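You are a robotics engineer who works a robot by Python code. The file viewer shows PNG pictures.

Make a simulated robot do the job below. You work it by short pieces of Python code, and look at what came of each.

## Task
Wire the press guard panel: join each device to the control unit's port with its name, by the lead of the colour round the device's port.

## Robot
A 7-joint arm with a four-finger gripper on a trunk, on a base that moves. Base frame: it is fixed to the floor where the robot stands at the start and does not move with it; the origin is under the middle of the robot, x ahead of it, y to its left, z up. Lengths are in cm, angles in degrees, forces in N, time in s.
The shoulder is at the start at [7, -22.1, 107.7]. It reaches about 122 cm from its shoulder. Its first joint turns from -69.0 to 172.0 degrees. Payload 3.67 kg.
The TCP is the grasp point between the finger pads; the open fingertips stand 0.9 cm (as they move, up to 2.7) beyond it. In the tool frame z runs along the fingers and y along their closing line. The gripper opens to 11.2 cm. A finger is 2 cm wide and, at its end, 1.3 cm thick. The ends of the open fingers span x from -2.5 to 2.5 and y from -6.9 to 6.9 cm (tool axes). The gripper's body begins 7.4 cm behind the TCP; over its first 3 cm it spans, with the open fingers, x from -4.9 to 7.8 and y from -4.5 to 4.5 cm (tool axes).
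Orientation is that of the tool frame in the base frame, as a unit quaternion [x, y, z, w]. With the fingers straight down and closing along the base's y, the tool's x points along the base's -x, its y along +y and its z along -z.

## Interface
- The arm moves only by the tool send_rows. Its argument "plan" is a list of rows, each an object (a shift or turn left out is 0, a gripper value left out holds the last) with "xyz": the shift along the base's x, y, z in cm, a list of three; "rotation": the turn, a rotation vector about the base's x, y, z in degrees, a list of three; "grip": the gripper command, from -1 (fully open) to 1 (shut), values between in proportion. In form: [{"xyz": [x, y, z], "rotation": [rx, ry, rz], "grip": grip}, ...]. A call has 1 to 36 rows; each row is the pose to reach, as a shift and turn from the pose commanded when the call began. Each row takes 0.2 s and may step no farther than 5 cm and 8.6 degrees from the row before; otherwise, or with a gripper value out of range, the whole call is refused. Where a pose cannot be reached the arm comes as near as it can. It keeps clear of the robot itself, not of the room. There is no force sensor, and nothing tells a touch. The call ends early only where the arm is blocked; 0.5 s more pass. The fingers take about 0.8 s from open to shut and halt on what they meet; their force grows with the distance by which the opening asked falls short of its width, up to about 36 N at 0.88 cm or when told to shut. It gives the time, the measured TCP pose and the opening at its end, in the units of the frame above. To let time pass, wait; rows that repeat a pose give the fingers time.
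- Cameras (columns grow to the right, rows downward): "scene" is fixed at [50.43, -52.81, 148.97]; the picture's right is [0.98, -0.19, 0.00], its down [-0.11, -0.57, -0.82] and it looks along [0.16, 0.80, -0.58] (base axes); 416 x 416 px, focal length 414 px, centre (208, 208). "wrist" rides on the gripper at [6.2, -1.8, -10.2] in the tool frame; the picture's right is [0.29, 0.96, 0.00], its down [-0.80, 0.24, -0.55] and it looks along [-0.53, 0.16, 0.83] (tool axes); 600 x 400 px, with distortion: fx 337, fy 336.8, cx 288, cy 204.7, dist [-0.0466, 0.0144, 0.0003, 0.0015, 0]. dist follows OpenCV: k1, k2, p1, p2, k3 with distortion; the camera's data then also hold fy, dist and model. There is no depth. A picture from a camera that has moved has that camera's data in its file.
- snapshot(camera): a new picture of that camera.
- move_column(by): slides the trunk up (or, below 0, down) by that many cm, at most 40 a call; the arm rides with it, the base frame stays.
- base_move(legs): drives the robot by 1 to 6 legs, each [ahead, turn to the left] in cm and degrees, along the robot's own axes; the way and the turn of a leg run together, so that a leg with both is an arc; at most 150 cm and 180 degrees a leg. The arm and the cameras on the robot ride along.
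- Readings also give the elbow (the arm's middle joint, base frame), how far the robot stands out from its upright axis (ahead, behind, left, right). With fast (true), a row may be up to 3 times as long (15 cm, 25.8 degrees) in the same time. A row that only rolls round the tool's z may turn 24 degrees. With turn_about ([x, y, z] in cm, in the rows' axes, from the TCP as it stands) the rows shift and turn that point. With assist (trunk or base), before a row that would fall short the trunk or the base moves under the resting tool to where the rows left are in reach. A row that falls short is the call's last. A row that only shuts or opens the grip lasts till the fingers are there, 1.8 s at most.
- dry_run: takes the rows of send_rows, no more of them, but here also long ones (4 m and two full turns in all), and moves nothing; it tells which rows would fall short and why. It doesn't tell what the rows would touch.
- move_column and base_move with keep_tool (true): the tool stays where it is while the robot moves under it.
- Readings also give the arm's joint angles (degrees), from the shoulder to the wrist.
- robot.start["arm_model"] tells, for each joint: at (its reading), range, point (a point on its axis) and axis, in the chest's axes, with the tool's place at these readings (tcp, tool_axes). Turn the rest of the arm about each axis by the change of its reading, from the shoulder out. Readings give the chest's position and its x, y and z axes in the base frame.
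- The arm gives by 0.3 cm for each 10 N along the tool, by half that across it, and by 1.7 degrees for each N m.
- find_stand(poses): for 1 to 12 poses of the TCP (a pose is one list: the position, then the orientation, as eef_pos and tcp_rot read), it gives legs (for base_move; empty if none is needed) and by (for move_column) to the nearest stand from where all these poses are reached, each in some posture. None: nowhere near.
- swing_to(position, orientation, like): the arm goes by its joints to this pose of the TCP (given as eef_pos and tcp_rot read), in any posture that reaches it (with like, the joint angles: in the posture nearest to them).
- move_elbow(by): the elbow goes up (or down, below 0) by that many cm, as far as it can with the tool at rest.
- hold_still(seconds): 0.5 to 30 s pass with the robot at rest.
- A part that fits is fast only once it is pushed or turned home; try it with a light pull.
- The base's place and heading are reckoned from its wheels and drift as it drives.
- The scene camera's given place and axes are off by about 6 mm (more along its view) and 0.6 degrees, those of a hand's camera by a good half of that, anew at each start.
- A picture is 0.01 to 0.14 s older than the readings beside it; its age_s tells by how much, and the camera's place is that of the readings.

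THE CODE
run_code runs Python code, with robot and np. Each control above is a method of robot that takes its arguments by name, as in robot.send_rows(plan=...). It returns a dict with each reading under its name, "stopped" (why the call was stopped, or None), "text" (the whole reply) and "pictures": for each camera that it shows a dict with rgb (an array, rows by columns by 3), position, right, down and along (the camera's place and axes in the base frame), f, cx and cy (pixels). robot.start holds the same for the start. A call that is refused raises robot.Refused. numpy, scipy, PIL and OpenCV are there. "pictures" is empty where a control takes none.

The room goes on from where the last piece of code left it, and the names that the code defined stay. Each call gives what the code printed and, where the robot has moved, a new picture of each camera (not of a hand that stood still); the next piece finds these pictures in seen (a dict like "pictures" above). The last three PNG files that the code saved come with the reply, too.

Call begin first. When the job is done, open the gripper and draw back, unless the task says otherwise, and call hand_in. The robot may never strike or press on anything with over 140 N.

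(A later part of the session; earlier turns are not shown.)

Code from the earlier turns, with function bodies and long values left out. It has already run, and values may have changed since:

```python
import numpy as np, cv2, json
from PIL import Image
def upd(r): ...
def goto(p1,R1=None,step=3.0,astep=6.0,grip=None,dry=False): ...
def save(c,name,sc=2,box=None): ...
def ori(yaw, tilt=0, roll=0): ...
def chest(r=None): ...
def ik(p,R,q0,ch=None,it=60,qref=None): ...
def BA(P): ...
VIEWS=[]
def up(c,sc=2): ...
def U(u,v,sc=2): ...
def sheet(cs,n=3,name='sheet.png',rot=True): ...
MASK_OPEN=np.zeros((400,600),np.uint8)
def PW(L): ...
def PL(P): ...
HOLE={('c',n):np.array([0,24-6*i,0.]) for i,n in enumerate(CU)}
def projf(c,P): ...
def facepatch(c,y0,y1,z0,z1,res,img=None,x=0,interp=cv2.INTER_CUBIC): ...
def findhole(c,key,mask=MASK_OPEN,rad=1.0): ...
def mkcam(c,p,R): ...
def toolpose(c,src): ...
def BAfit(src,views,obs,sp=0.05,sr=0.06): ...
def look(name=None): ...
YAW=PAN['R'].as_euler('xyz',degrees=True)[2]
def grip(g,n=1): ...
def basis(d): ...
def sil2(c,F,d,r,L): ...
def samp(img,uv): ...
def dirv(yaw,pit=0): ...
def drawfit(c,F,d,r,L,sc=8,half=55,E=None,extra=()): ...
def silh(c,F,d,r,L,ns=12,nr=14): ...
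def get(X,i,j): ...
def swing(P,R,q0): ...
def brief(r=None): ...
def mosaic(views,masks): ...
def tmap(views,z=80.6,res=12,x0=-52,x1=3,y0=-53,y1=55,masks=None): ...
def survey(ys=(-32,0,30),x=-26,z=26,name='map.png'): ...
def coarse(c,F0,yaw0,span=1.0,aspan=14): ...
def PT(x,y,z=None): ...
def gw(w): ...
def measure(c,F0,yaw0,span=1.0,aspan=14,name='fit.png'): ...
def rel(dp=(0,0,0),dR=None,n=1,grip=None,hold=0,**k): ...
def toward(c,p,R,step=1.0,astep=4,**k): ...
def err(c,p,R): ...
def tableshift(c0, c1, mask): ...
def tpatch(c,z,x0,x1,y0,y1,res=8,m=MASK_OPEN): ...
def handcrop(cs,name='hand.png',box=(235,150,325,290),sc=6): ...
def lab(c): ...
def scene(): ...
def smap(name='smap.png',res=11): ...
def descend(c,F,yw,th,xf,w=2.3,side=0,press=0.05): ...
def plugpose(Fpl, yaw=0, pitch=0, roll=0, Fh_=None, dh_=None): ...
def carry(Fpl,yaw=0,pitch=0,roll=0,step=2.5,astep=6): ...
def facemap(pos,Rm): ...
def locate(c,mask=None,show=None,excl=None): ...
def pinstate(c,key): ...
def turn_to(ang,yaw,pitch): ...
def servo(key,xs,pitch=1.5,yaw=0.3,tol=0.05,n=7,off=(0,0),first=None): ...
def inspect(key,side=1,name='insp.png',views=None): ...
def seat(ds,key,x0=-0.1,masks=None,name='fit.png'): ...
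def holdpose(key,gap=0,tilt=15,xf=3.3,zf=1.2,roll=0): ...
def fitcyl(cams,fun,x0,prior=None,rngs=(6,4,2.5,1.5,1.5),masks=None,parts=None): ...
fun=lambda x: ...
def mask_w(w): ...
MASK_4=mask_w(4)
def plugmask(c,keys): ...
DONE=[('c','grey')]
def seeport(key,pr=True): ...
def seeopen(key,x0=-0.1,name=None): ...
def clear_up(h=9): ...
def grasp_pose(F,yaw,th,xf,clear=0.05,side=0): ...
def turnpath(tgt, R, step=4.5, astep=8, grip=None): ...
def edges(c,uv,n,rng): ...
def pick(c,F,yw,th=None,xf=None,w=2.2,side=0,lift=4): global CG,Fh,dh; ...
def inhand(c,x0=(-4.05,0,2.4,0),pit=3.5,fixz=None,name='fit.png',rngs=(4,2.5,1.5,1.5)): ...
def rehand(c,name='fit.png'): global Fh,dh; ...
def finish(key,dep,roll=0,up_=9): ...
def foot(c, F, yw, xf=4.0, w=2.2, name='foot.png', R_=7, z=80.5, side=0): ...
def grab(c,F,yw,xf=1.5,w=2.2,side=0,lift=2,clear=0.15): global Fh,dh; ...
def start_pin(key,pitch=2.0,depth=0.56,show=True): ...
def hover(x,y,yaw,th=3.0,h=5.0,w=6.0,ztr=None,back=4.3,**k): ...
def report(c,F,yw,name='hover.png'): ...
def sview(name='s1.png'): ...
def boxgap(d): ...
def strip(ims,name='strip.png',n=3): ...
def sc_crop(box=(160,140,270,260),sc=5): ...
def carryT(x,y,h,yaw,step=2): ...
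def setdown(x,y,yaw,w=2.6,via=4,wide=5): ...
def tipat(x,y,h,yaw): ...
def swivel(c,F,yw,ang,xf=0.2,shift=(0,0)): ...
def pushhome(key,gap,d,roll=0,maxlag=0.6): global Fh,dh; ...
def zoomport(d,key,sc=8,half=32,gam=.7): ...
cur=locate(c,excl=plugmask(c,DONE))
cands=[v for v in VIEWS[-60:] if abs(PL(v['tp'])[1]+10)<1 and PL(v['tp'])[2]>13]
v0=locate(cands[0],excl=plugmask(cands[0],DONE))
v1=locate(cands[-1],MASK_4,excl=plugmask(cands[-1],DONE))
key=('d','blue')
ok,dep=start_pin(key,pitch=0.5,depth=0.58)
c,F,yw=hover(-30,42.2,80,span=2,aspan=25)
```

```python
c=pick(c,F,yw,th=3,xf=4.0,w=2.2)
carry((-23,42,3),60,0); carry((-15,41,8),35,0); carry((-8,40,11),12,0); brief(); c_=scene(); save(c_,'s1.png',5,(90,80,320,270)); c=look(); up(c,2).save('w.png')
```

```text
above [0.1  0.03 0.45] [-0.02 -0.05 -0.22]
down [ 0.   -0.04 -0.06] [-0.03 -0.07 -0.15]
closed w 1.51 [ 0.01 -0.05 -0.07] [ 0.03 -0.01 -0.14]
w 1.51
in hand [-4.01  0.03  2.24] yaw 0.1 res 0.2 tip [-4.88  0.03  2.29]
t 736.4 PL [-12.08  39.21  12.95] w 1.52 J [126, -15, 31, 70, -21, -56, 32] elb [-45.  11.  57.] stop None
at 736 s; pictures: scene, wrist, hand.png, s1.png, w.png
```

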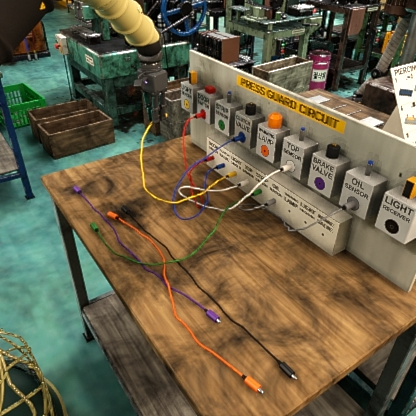

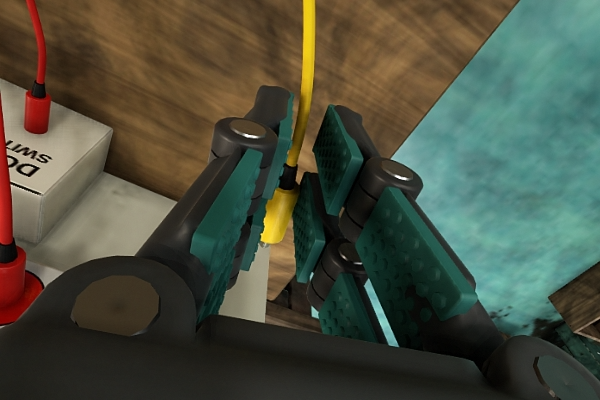

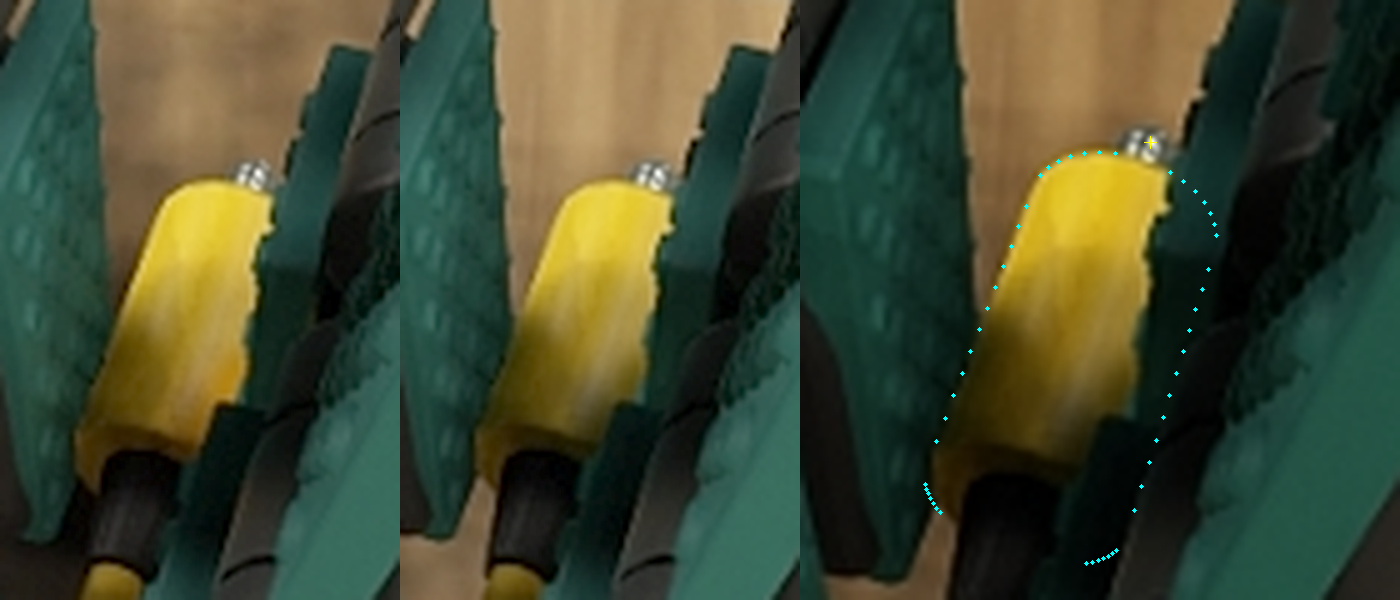

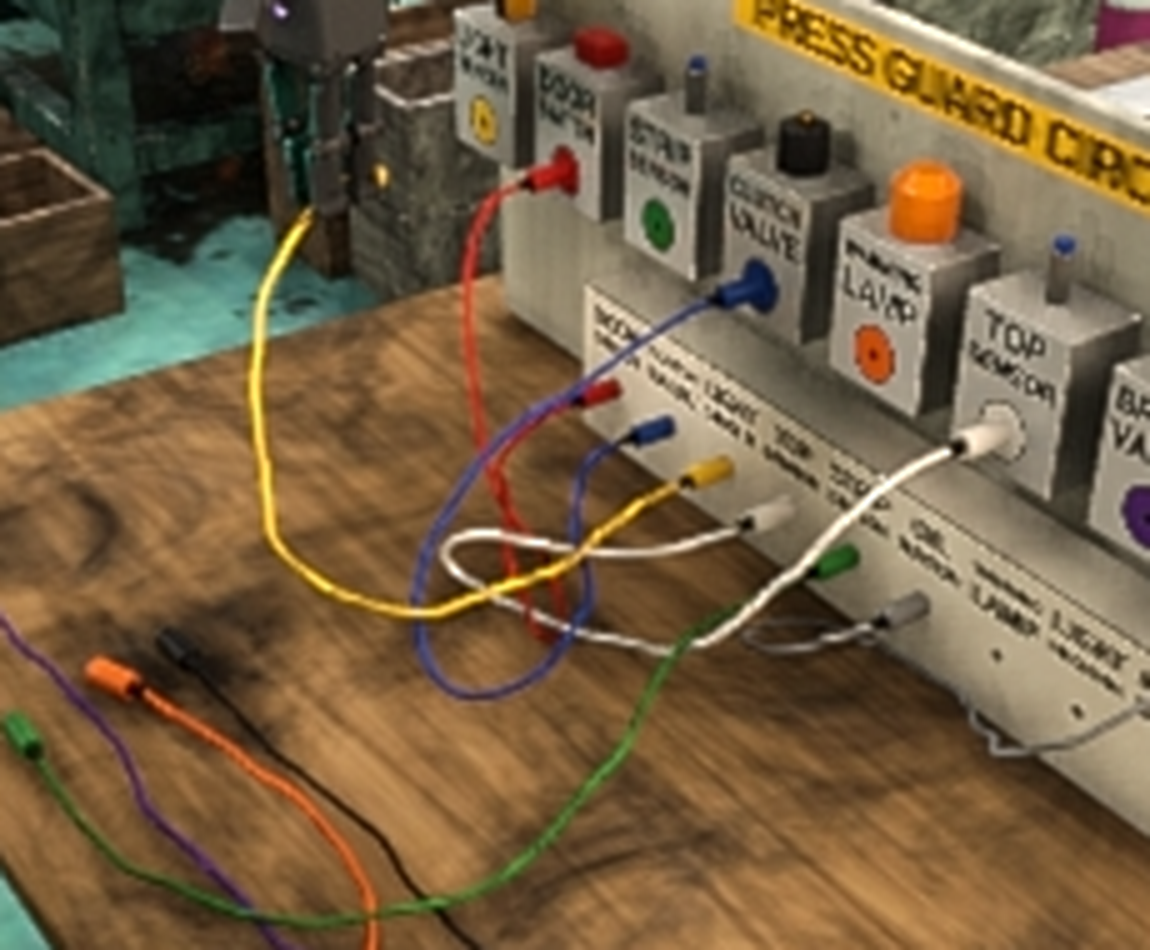

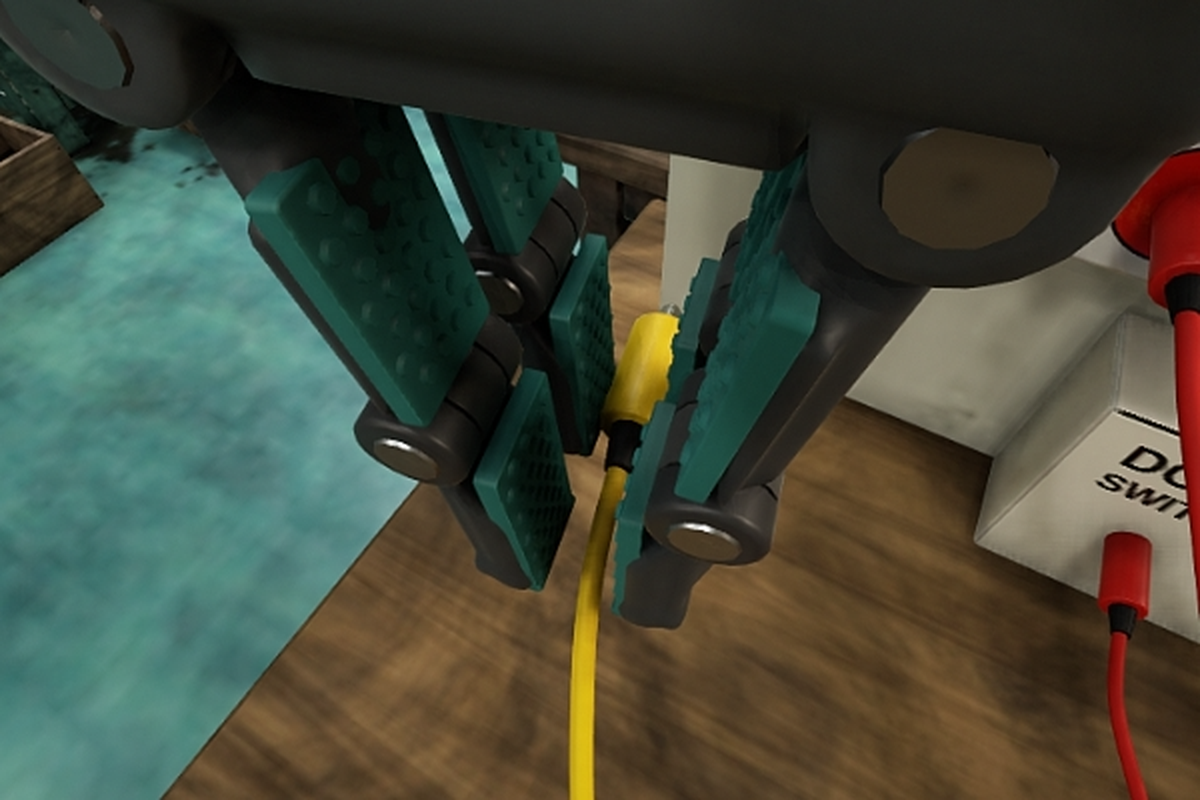

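```python
key=('d','yellow'); carry((-3,40,12.9),0,0.5); brief(); c_=scene(); save(c_,'s1.png',5,(90,80,320,270)); c=look(); rehand(c,None); d,tip,ang=seeport(key)
def overlay(d,key,name='w.png'):
    im=np.array(up(d,2)); t=np.linspace(0,2*np.pi,40)
    for r_ in (0.28,1.72):
        P=PW(HOLE[key]+np.stack([0*t,r_*np.cos(t),r_*np.sin(t)],1)); uv=projf(d,P)
        for u,v in uv: cv2.circle(im,(int(round((599.5-u)*2)),int(round((399.5-v)*2))),1,(0,255,255),-1)
    Image.fromarray(im).save(name)
try: overlay(d,key)
except Exception as e: print(e); up(d,2).save('w.png')
```

```text
t 737.7 PL [-7.11 39.93 14.74] w 1.52 J [122, -16, 30, 59, -22, -62, 41] elb [-44.  12.  54.] stop None
in hand [-4.02  0.03  2.24] yaw 0.1 res 0.16 tip [-4.9   0.03  2.29]
tip [-2.17 -0.1  -0.11] yaw/pitch [0.  0.8] ncc 0.92 corr [-0.09 -0.02  0.04] sd 0.014 w 1.52
at 738 s; pictures: scene, wrist, s1.png, w.png
```

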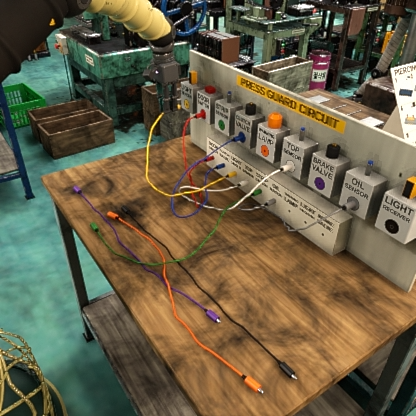

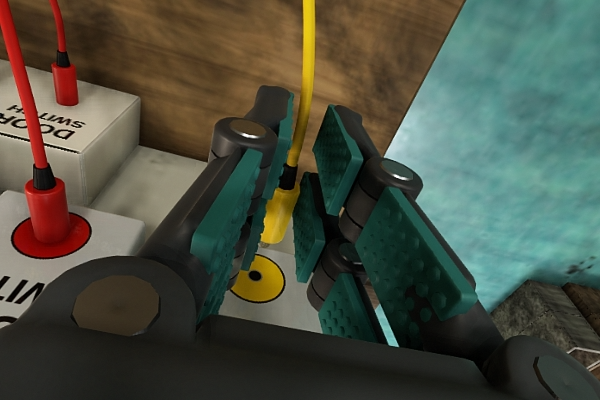

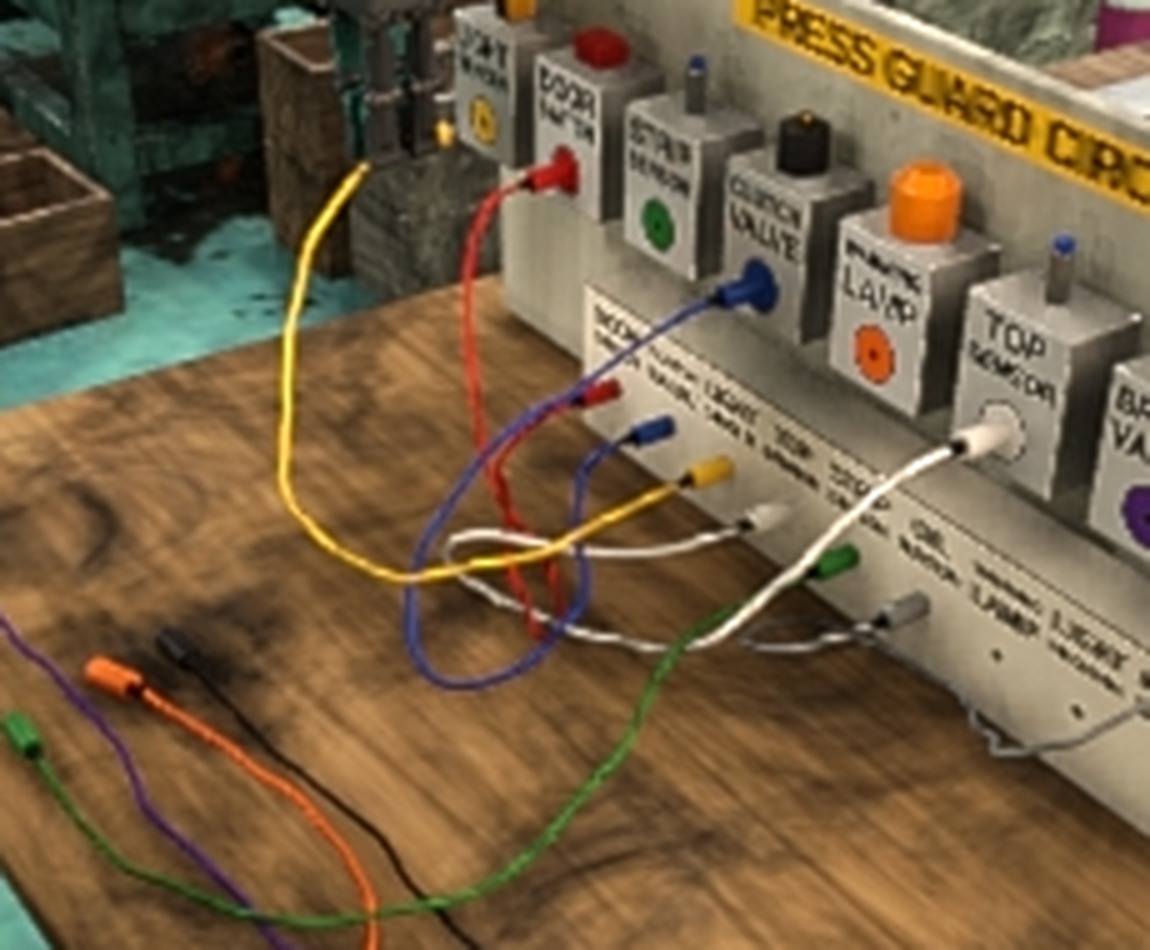

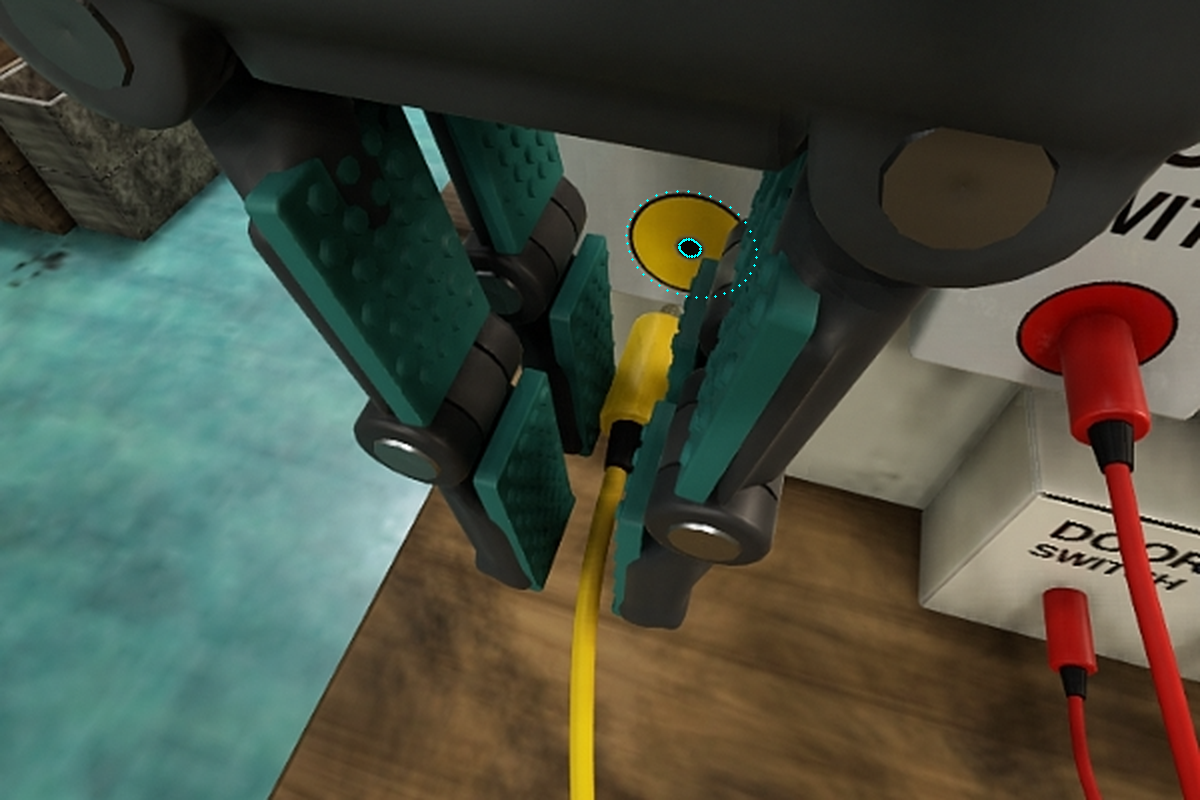

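```python
print([j['range'] for j in robot.start['arm_model']['joints']] if isinstance(robot.start['arm_model'],dict) and 'joints' in robot.start['arm_model'] else '')
ok,dep=start_pin(key,pitch=0.5,depth=0.58); print(ok,dep); brief()
if ok: d,x=finish(key,dep)
```

```text
in hand [-4.02  0.03  2.24] yaw 0.1 res 0.19 tip [-4.89  0.03  2.29]
tip [-2.18 -0.1  -0.11] yaw/pitch [0.  0.8] ncc 0.92 corr [-0.09 -0.02  0.04] sd 0.014 w 1.52
tip [-0.33 -0.11  0.1 ] yaw/pitch [0.  0.7] ncc 0.94 corr [-0.11 -0.01 -0.01] sd 0.009 w 1.52
tip [-0.29 -0.07 -0.04] yaw/pitch [0.1 0.7] ncc 0.94 corr [-0.12  0.02 -0.05] sd 0.009 w 1.52
tip [-0.35  0.01  0.03] yaw/pitch [0.1 0.7] ncc 0.94 corr [-0.03 -0.15 -0.01] sd 0.009 w 1.52
  cmd 0.2 tip [ 0.14 -0.01  0.03] [-0.2  0.6]
  cmd 0.5 tip [ 0.26 -0.01  0.04] [-0.2  0.5]
  cmd 0.7 tip [ 0.36 -0.01  0.03] [-0.1  0.4]
  cmd 0.83 tip [ 0.43 -0.01  0.03] [-0.   0.3]
  cmd 0.95 tip [ 0.73 -0.    0.04] [-0.2  0.4]
box above
in hand [-4.01  0.03  2.24] yaw 0.1 res 0.27 tip [-4.89  0.03  2.29]
depth 0.72
True 0.7204314437751465
t 745.3 PL [-4.22 40.03 15.05] w 1.49 J [118, -17, 29, 51, -22, -66, 39] elb [-43.  13.  52.] stop None
seat ('d', 'yellow') gap 0.143 yaw,pitch [-0.1 -1.1] yz [-0.01 -0.01] res 0.09
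held [-3.31  0.02  1.23] w 1.43
  cmd 1.18 tip [ 0.86 -0.   -0.  ]
  cmd 1.31 tip [ 0.87 -0.   -0.  ]
light pull gave 0.001
seat ('d', 'yellow') gap 0.008 yaw,pitch [-0.1 -0.4] yz [-0.02 -0.01] res 0.15
at 753 s; pictures: scene, wrist, hand.png, seat.png
```

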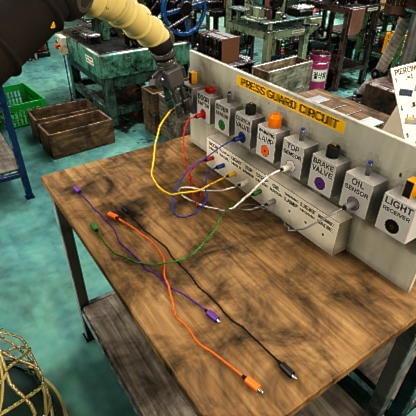

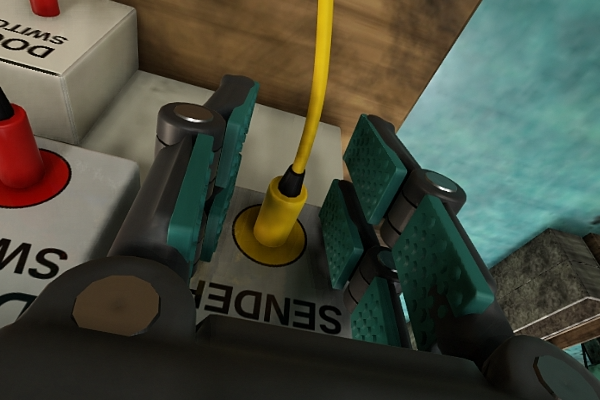

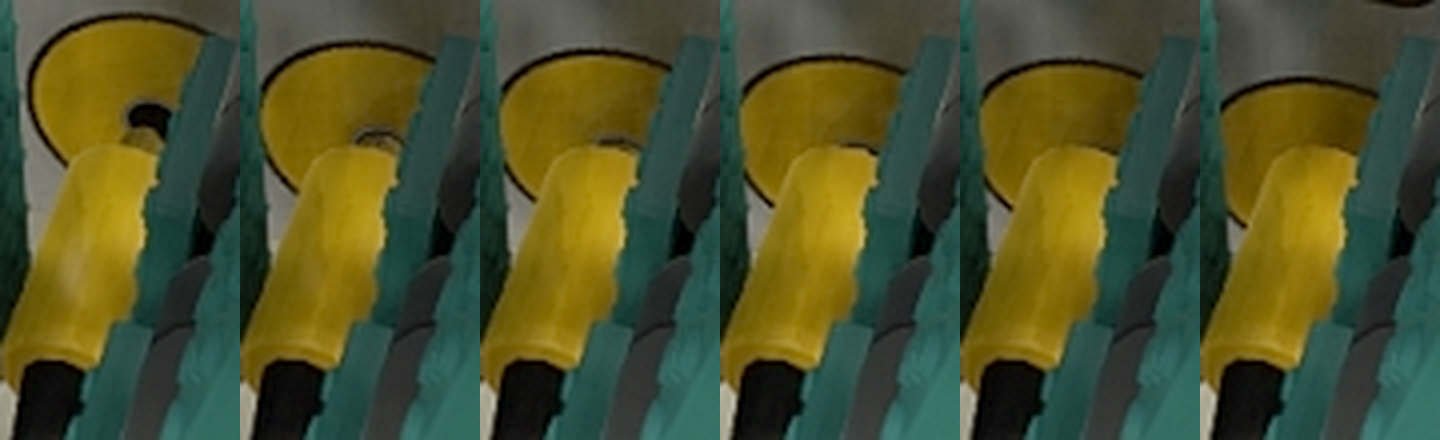

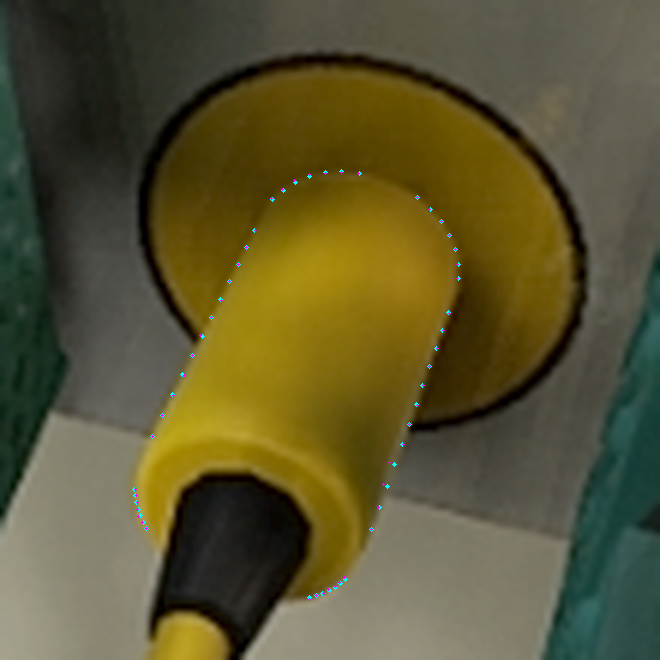

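```python
cands=[v for v in VIEWS[-30:] if abs(PL(v['tp'])[1]-40)<1 and PL(v['tp'])[2]>13]
v0=locate(cands[0],excl=plugmask(cands[0],[k for k in DONE if k!=('d','yellow')]))
for k in (('c','red'),('d','red')): seat([v0],k,0,masks=[np.ones((400,600),bool)],name=None)
clear_up(6); goto(PW((-26,34,22)),ori(YAW+30,3)); goto(PW((-42,14,14)),ori(YAW+85,3),grip=gw(6))
c,F,yw=hover(-44.6,16.5,90,span=2,aspan=25); up(c,2).save('w.png')
```

```text
seat ('c', 'red') gap 0.033 yaw,pitch [-0.5 -2.8] yz [-0.03 -0.01] res 0.17
seat ('d', 'red') gap 0.06 yaw,pitch [-0.   0.2] yz [-0.02 -0.01] res 0.17
t 760.7 PL [-44.62  12.36   3.4 ] w 5.96 J [136, 14, 32, 134, -72, -30, -3] elb [-49. -16.  65.] stop None
plug [-45.1   16.51] yaw 90.1 res 0.18 score 18.0
at 761 s; pictures: scene, wrist, hover.png, w.png
```

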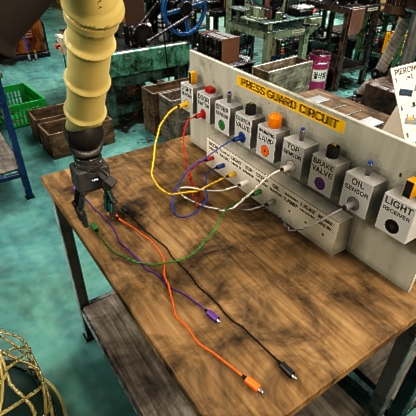

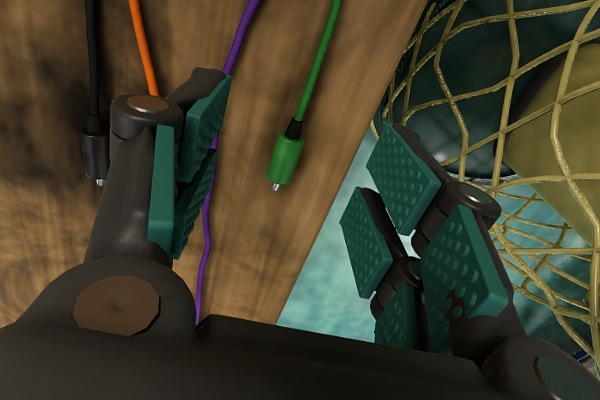

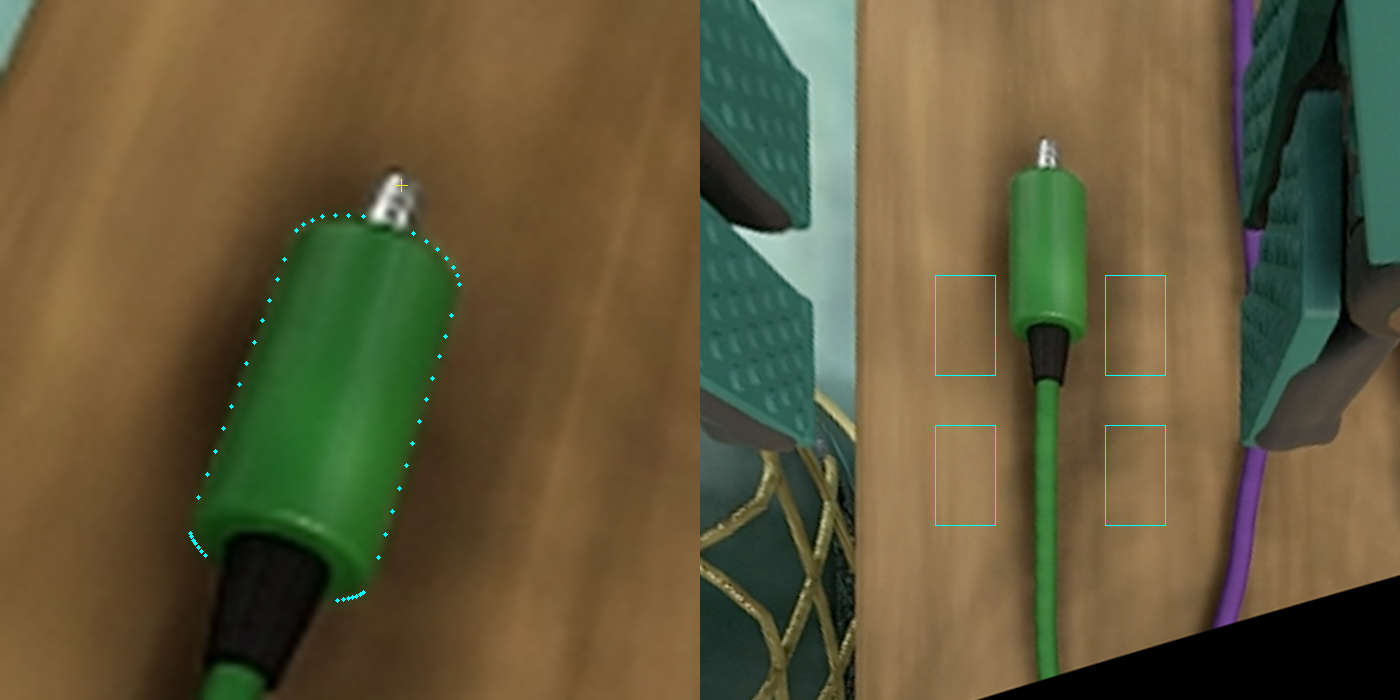

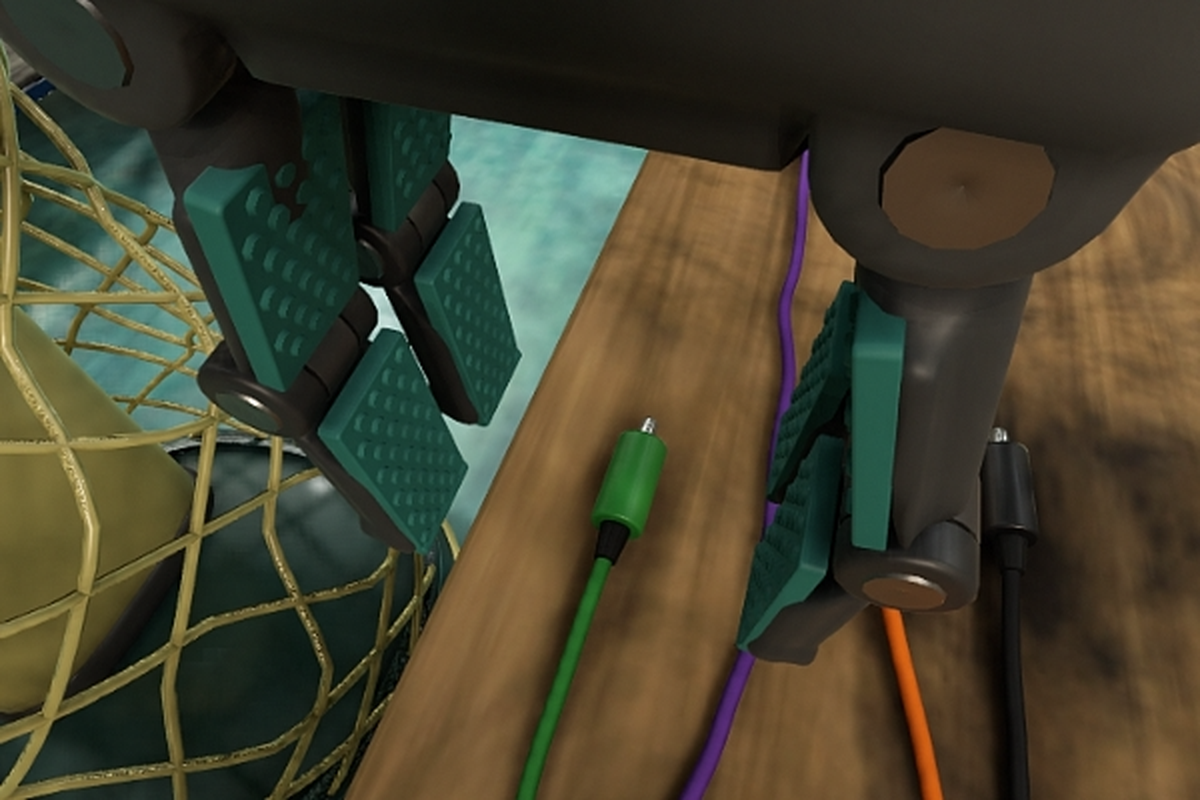

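```python
c=pick(c,F,yw,th=3,xf=4.0,w=2.2)
carry((-42,17,6),80,0); carry((-33,20,11),55,0); s1=scene(); carry((-21,21,14),25,0); carry((-10,20,14),5,0); brief(); c_=scene(); save(c_,'s1.png',5,(90,80,320,270)); c=look(); up(c,2).save('w.png')
```

```text
above [0.02 0.15 0.47] [-0.23  0.01 -0.03]
down [-0.08  0.03  0.04] [ 0.43  0.13 -0.01]
closed w 1.53 [-0.04  0.02 -0.03] [ 0.29  0.03 -0.1 ]
w 1.53
in hand [-4.11  0.03  2.24] yaw 0.1 res 0.2 tip [-4.99  0.03  2.29]
t 773.1 PL [-14.25  19.74  15.94] w 1.53 J [134, 3, 31, 91, -33, -50, 38] elb [-47.  -6.  65.] stop None
at 773 s; pictures: scene, wrist, hand.png, s1.png, w.png
```

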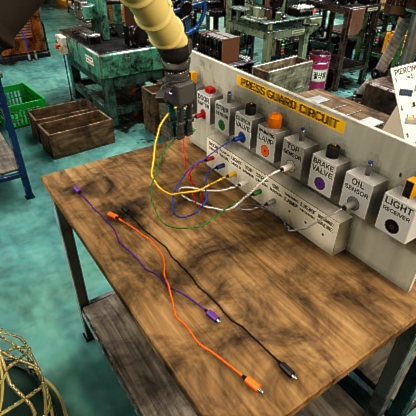

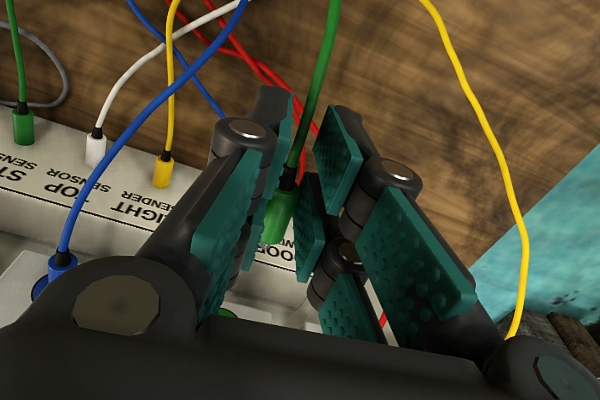

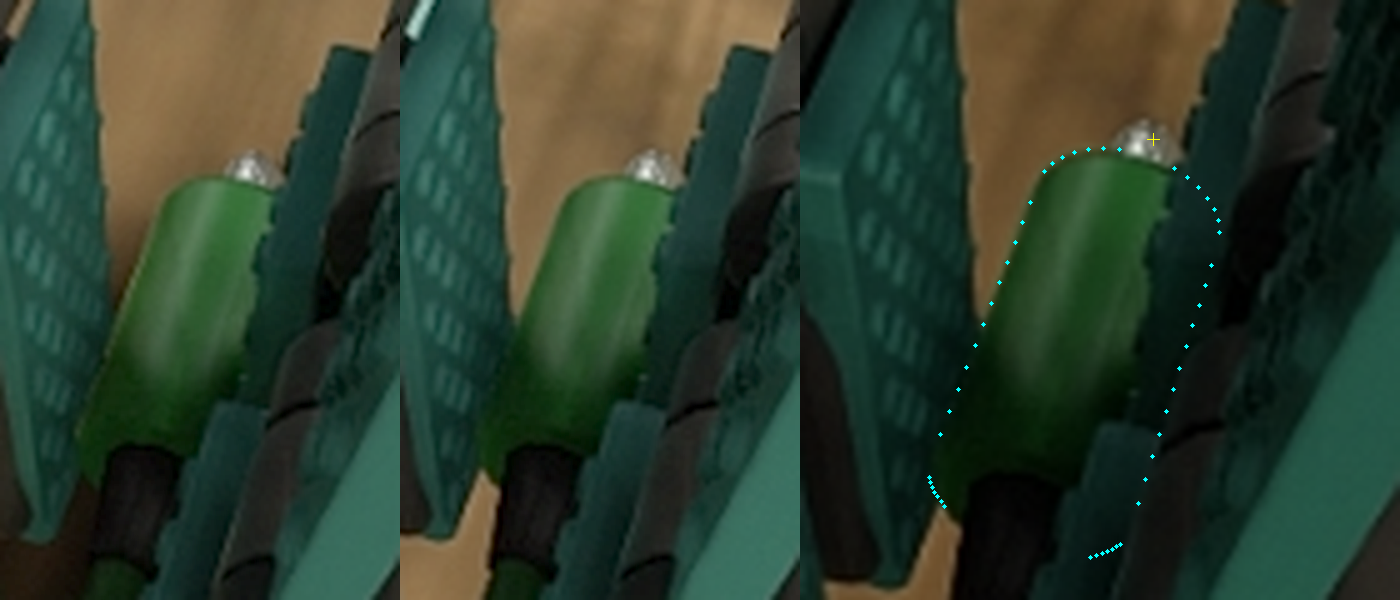

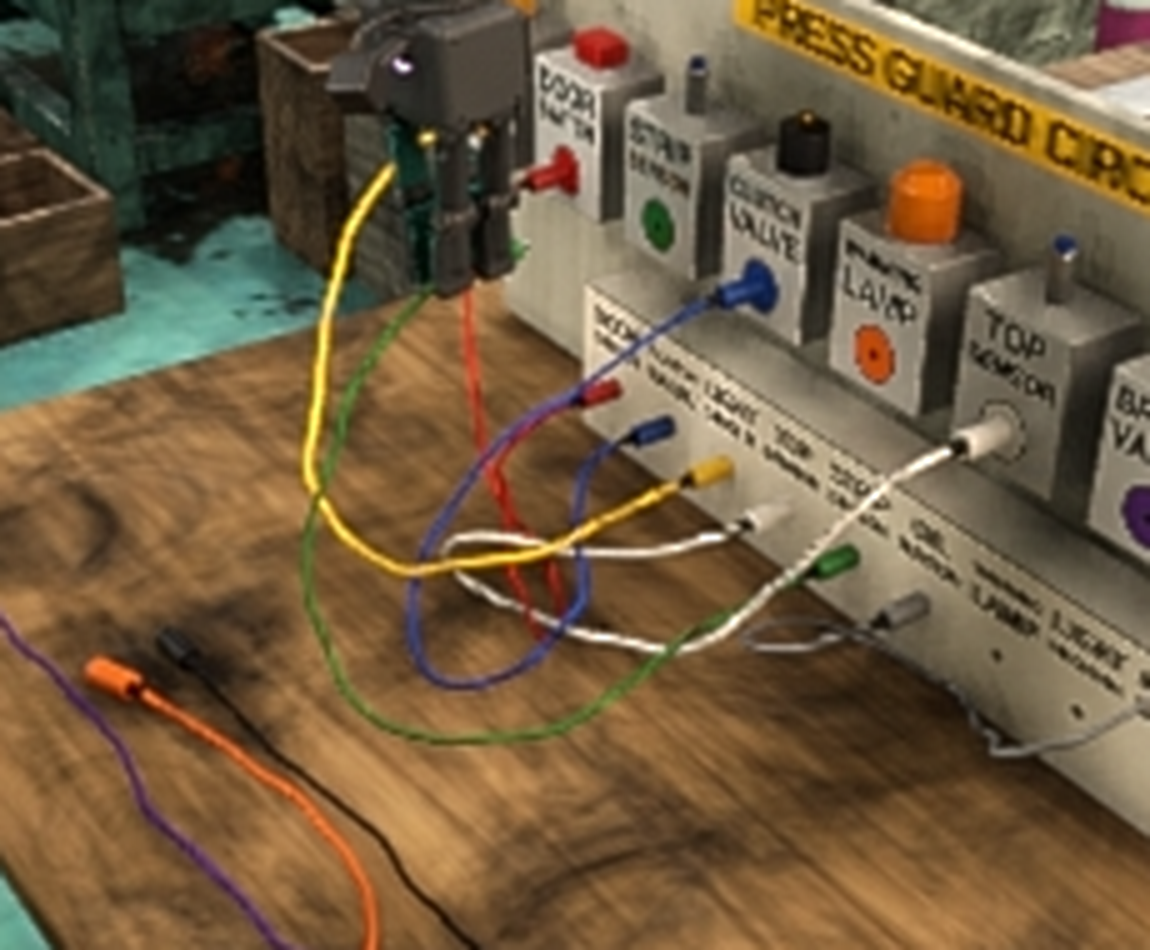

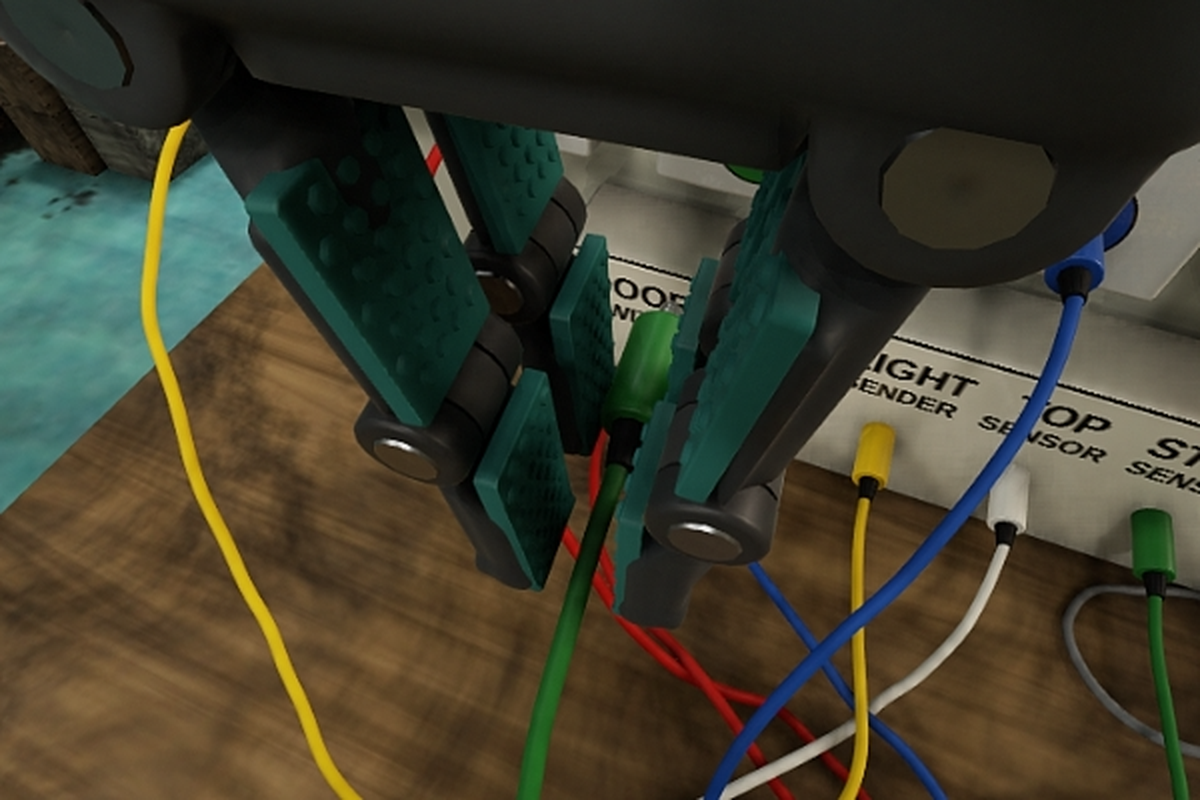

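```python
key=('d','green'); carry((-3,20,12.9),0,0.5); ok,dep=start_pin(key,pitch=0.5,depth=0.58); print(ok,dep); brief()
if ok: d,x=finish(key,dep)
```

```text
in hand [-4.07  0.03  2.24] yaw 0.1 res 0.27 tip [-4.95  0.03  2.29]
tip [-2.42 -0.3   0.05] yaw/pitch [0.1 0.4] ncc 0.93 corr [-0.09 -0.06  0.01] sd 0.01 w 1.53
tip [-0.17  0.08  0.02] yaw/pitch [0.1 0.5] ncc 0.95 corr [-0.1  -0.02  0.01] sd 0.005 w 1.53
tip [-0.29 -0.02 -0.03] yaw/pitch [0.1 0.5] ncc 0.96 corr [-0.1   0.01 -0.01] sd 0.005 w 1.53
  cmd 0.2 tip [ 0.06 -0.05 -0.03] [0.3 0.5]
  cmd 0.5 tip [ 0.24 -0.04 -0.03] [0.2 0.4]
  cmd 0.7 tip [ 0.38 -0.03 -0.03] [0.1 0.2]
  cmd 0.83 tip [ 0.43 -0.03 -0.03] [0.1 0.2]
  cmd 0.95 tip [ 0.45 -0.03 -0.03] [0.1 0. ]
  cmd 1.07 tip [ 0.74 -0.02 -0.03] [0.1 0. ]
box above
in hand [-4.11  0.03  2.24] yaw 0.1 res 0.35 tip [-4.99  0.03  2.29]
depth 0.78
True 0.7782047106464156
t 781.7 PL [-4.14 20.09 14.89] w 1.53 J [125, 0, 30, 72, -31, -58, 36] elb [-42.  -3.  58.] stop None
seat ('d', 'green') gap 0.119 yaw,pitch [0.6 0.3] yz [-0.02 -0.01] res 0.14
held [-3.29  0.01  1.07] w 1.41
  cmd 1.18 tip [ 0.85 -0.01  0.  ]
  cmd 1.31 tip [ 0.86 -0.01  0.  ]
light pull gave 0.0
seat ('d', 'green') gap 0.037 yaw,pitch [-0.1 -0. ] yz [-0.   -0.01] res 0.13
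at 790 s; pictures: scene, wrist, hand.png, seat.png
```

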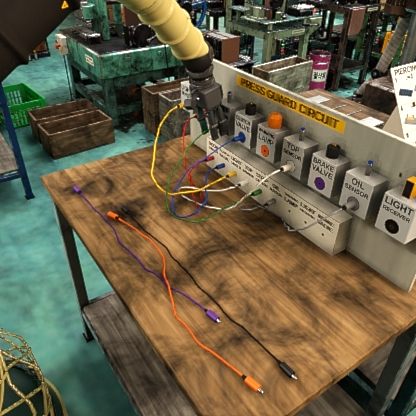

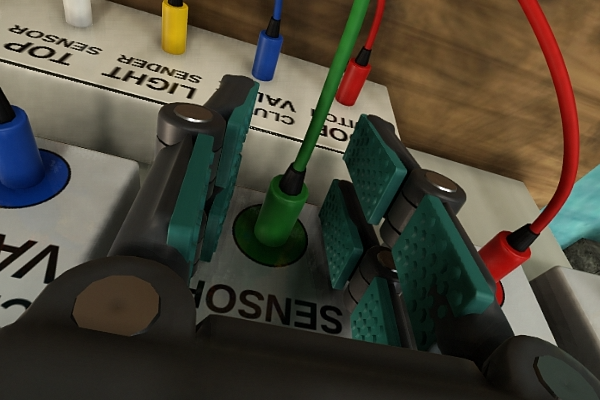

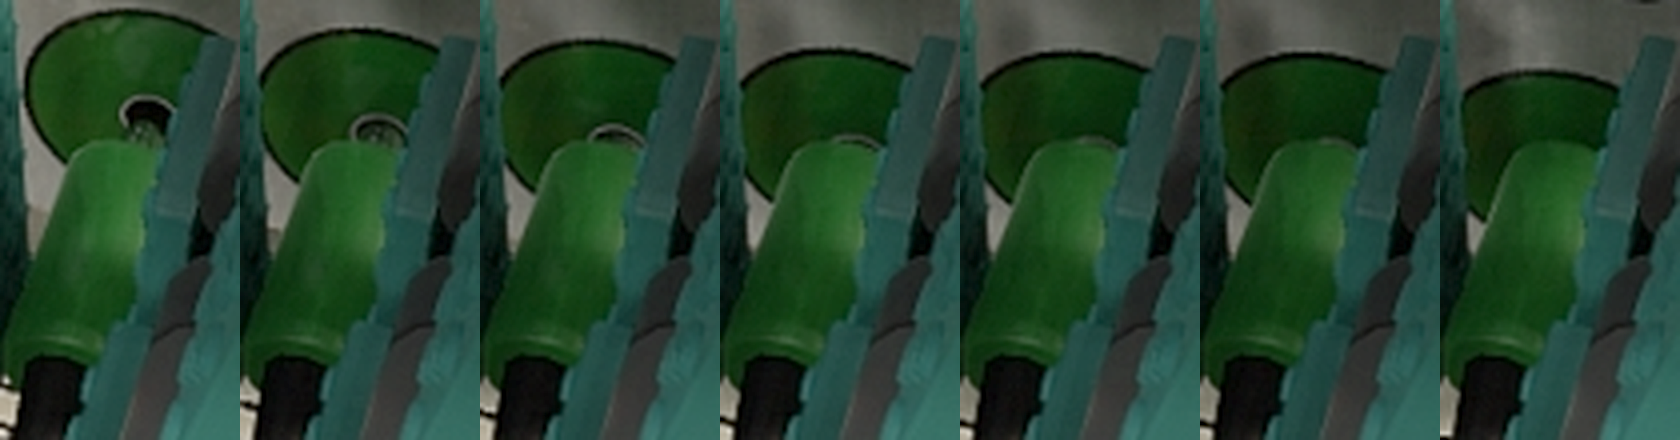

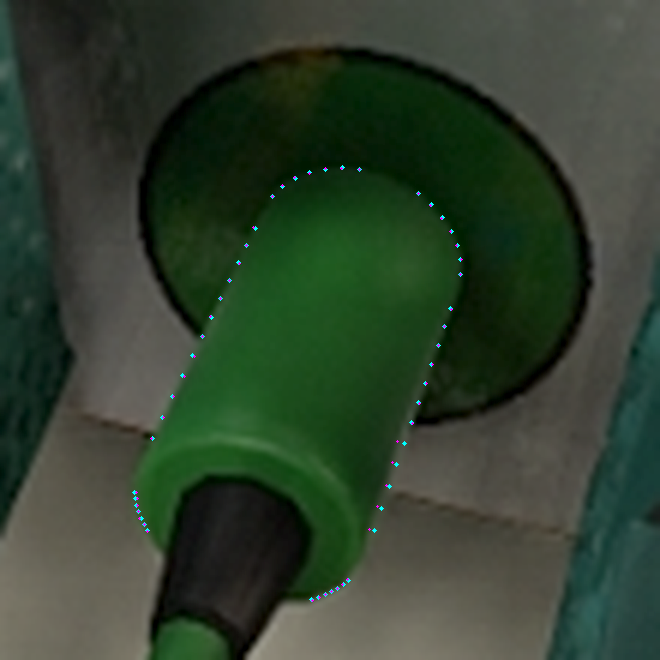

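```python
clear_up(6); goto(PW((-20,12,24)),ori(YAW,5),grip=-1); goto(PW((-20,-8,22)),ori(YAW,5)); upd(robot.move_elbow(by=8))
va=look(); goto(PW((-17,-20,14)),ori(YAW,8)); vb=look(); goto(PW((-17,-34,14)),ori(YAW+25,8)); vc=look(); brief()
va,vb,vc=[locate(v,MASK_OPEN,excl=plugmask(v,DONE)) for v in (va,vb,vc)]
up(va,2).save('a.png');up(vb,2).save('b.png');up(vc,2).save('c.png')
```

```text
t 801.6 PL [-16.96 -34.    13.78] w 11.22 J [146, 32, -5, 95, -27, -42, -28] elb [-58. -33.  65.] stop None
at 802 s; pictures: scene, wrist, a.png, b.png, c.png
```

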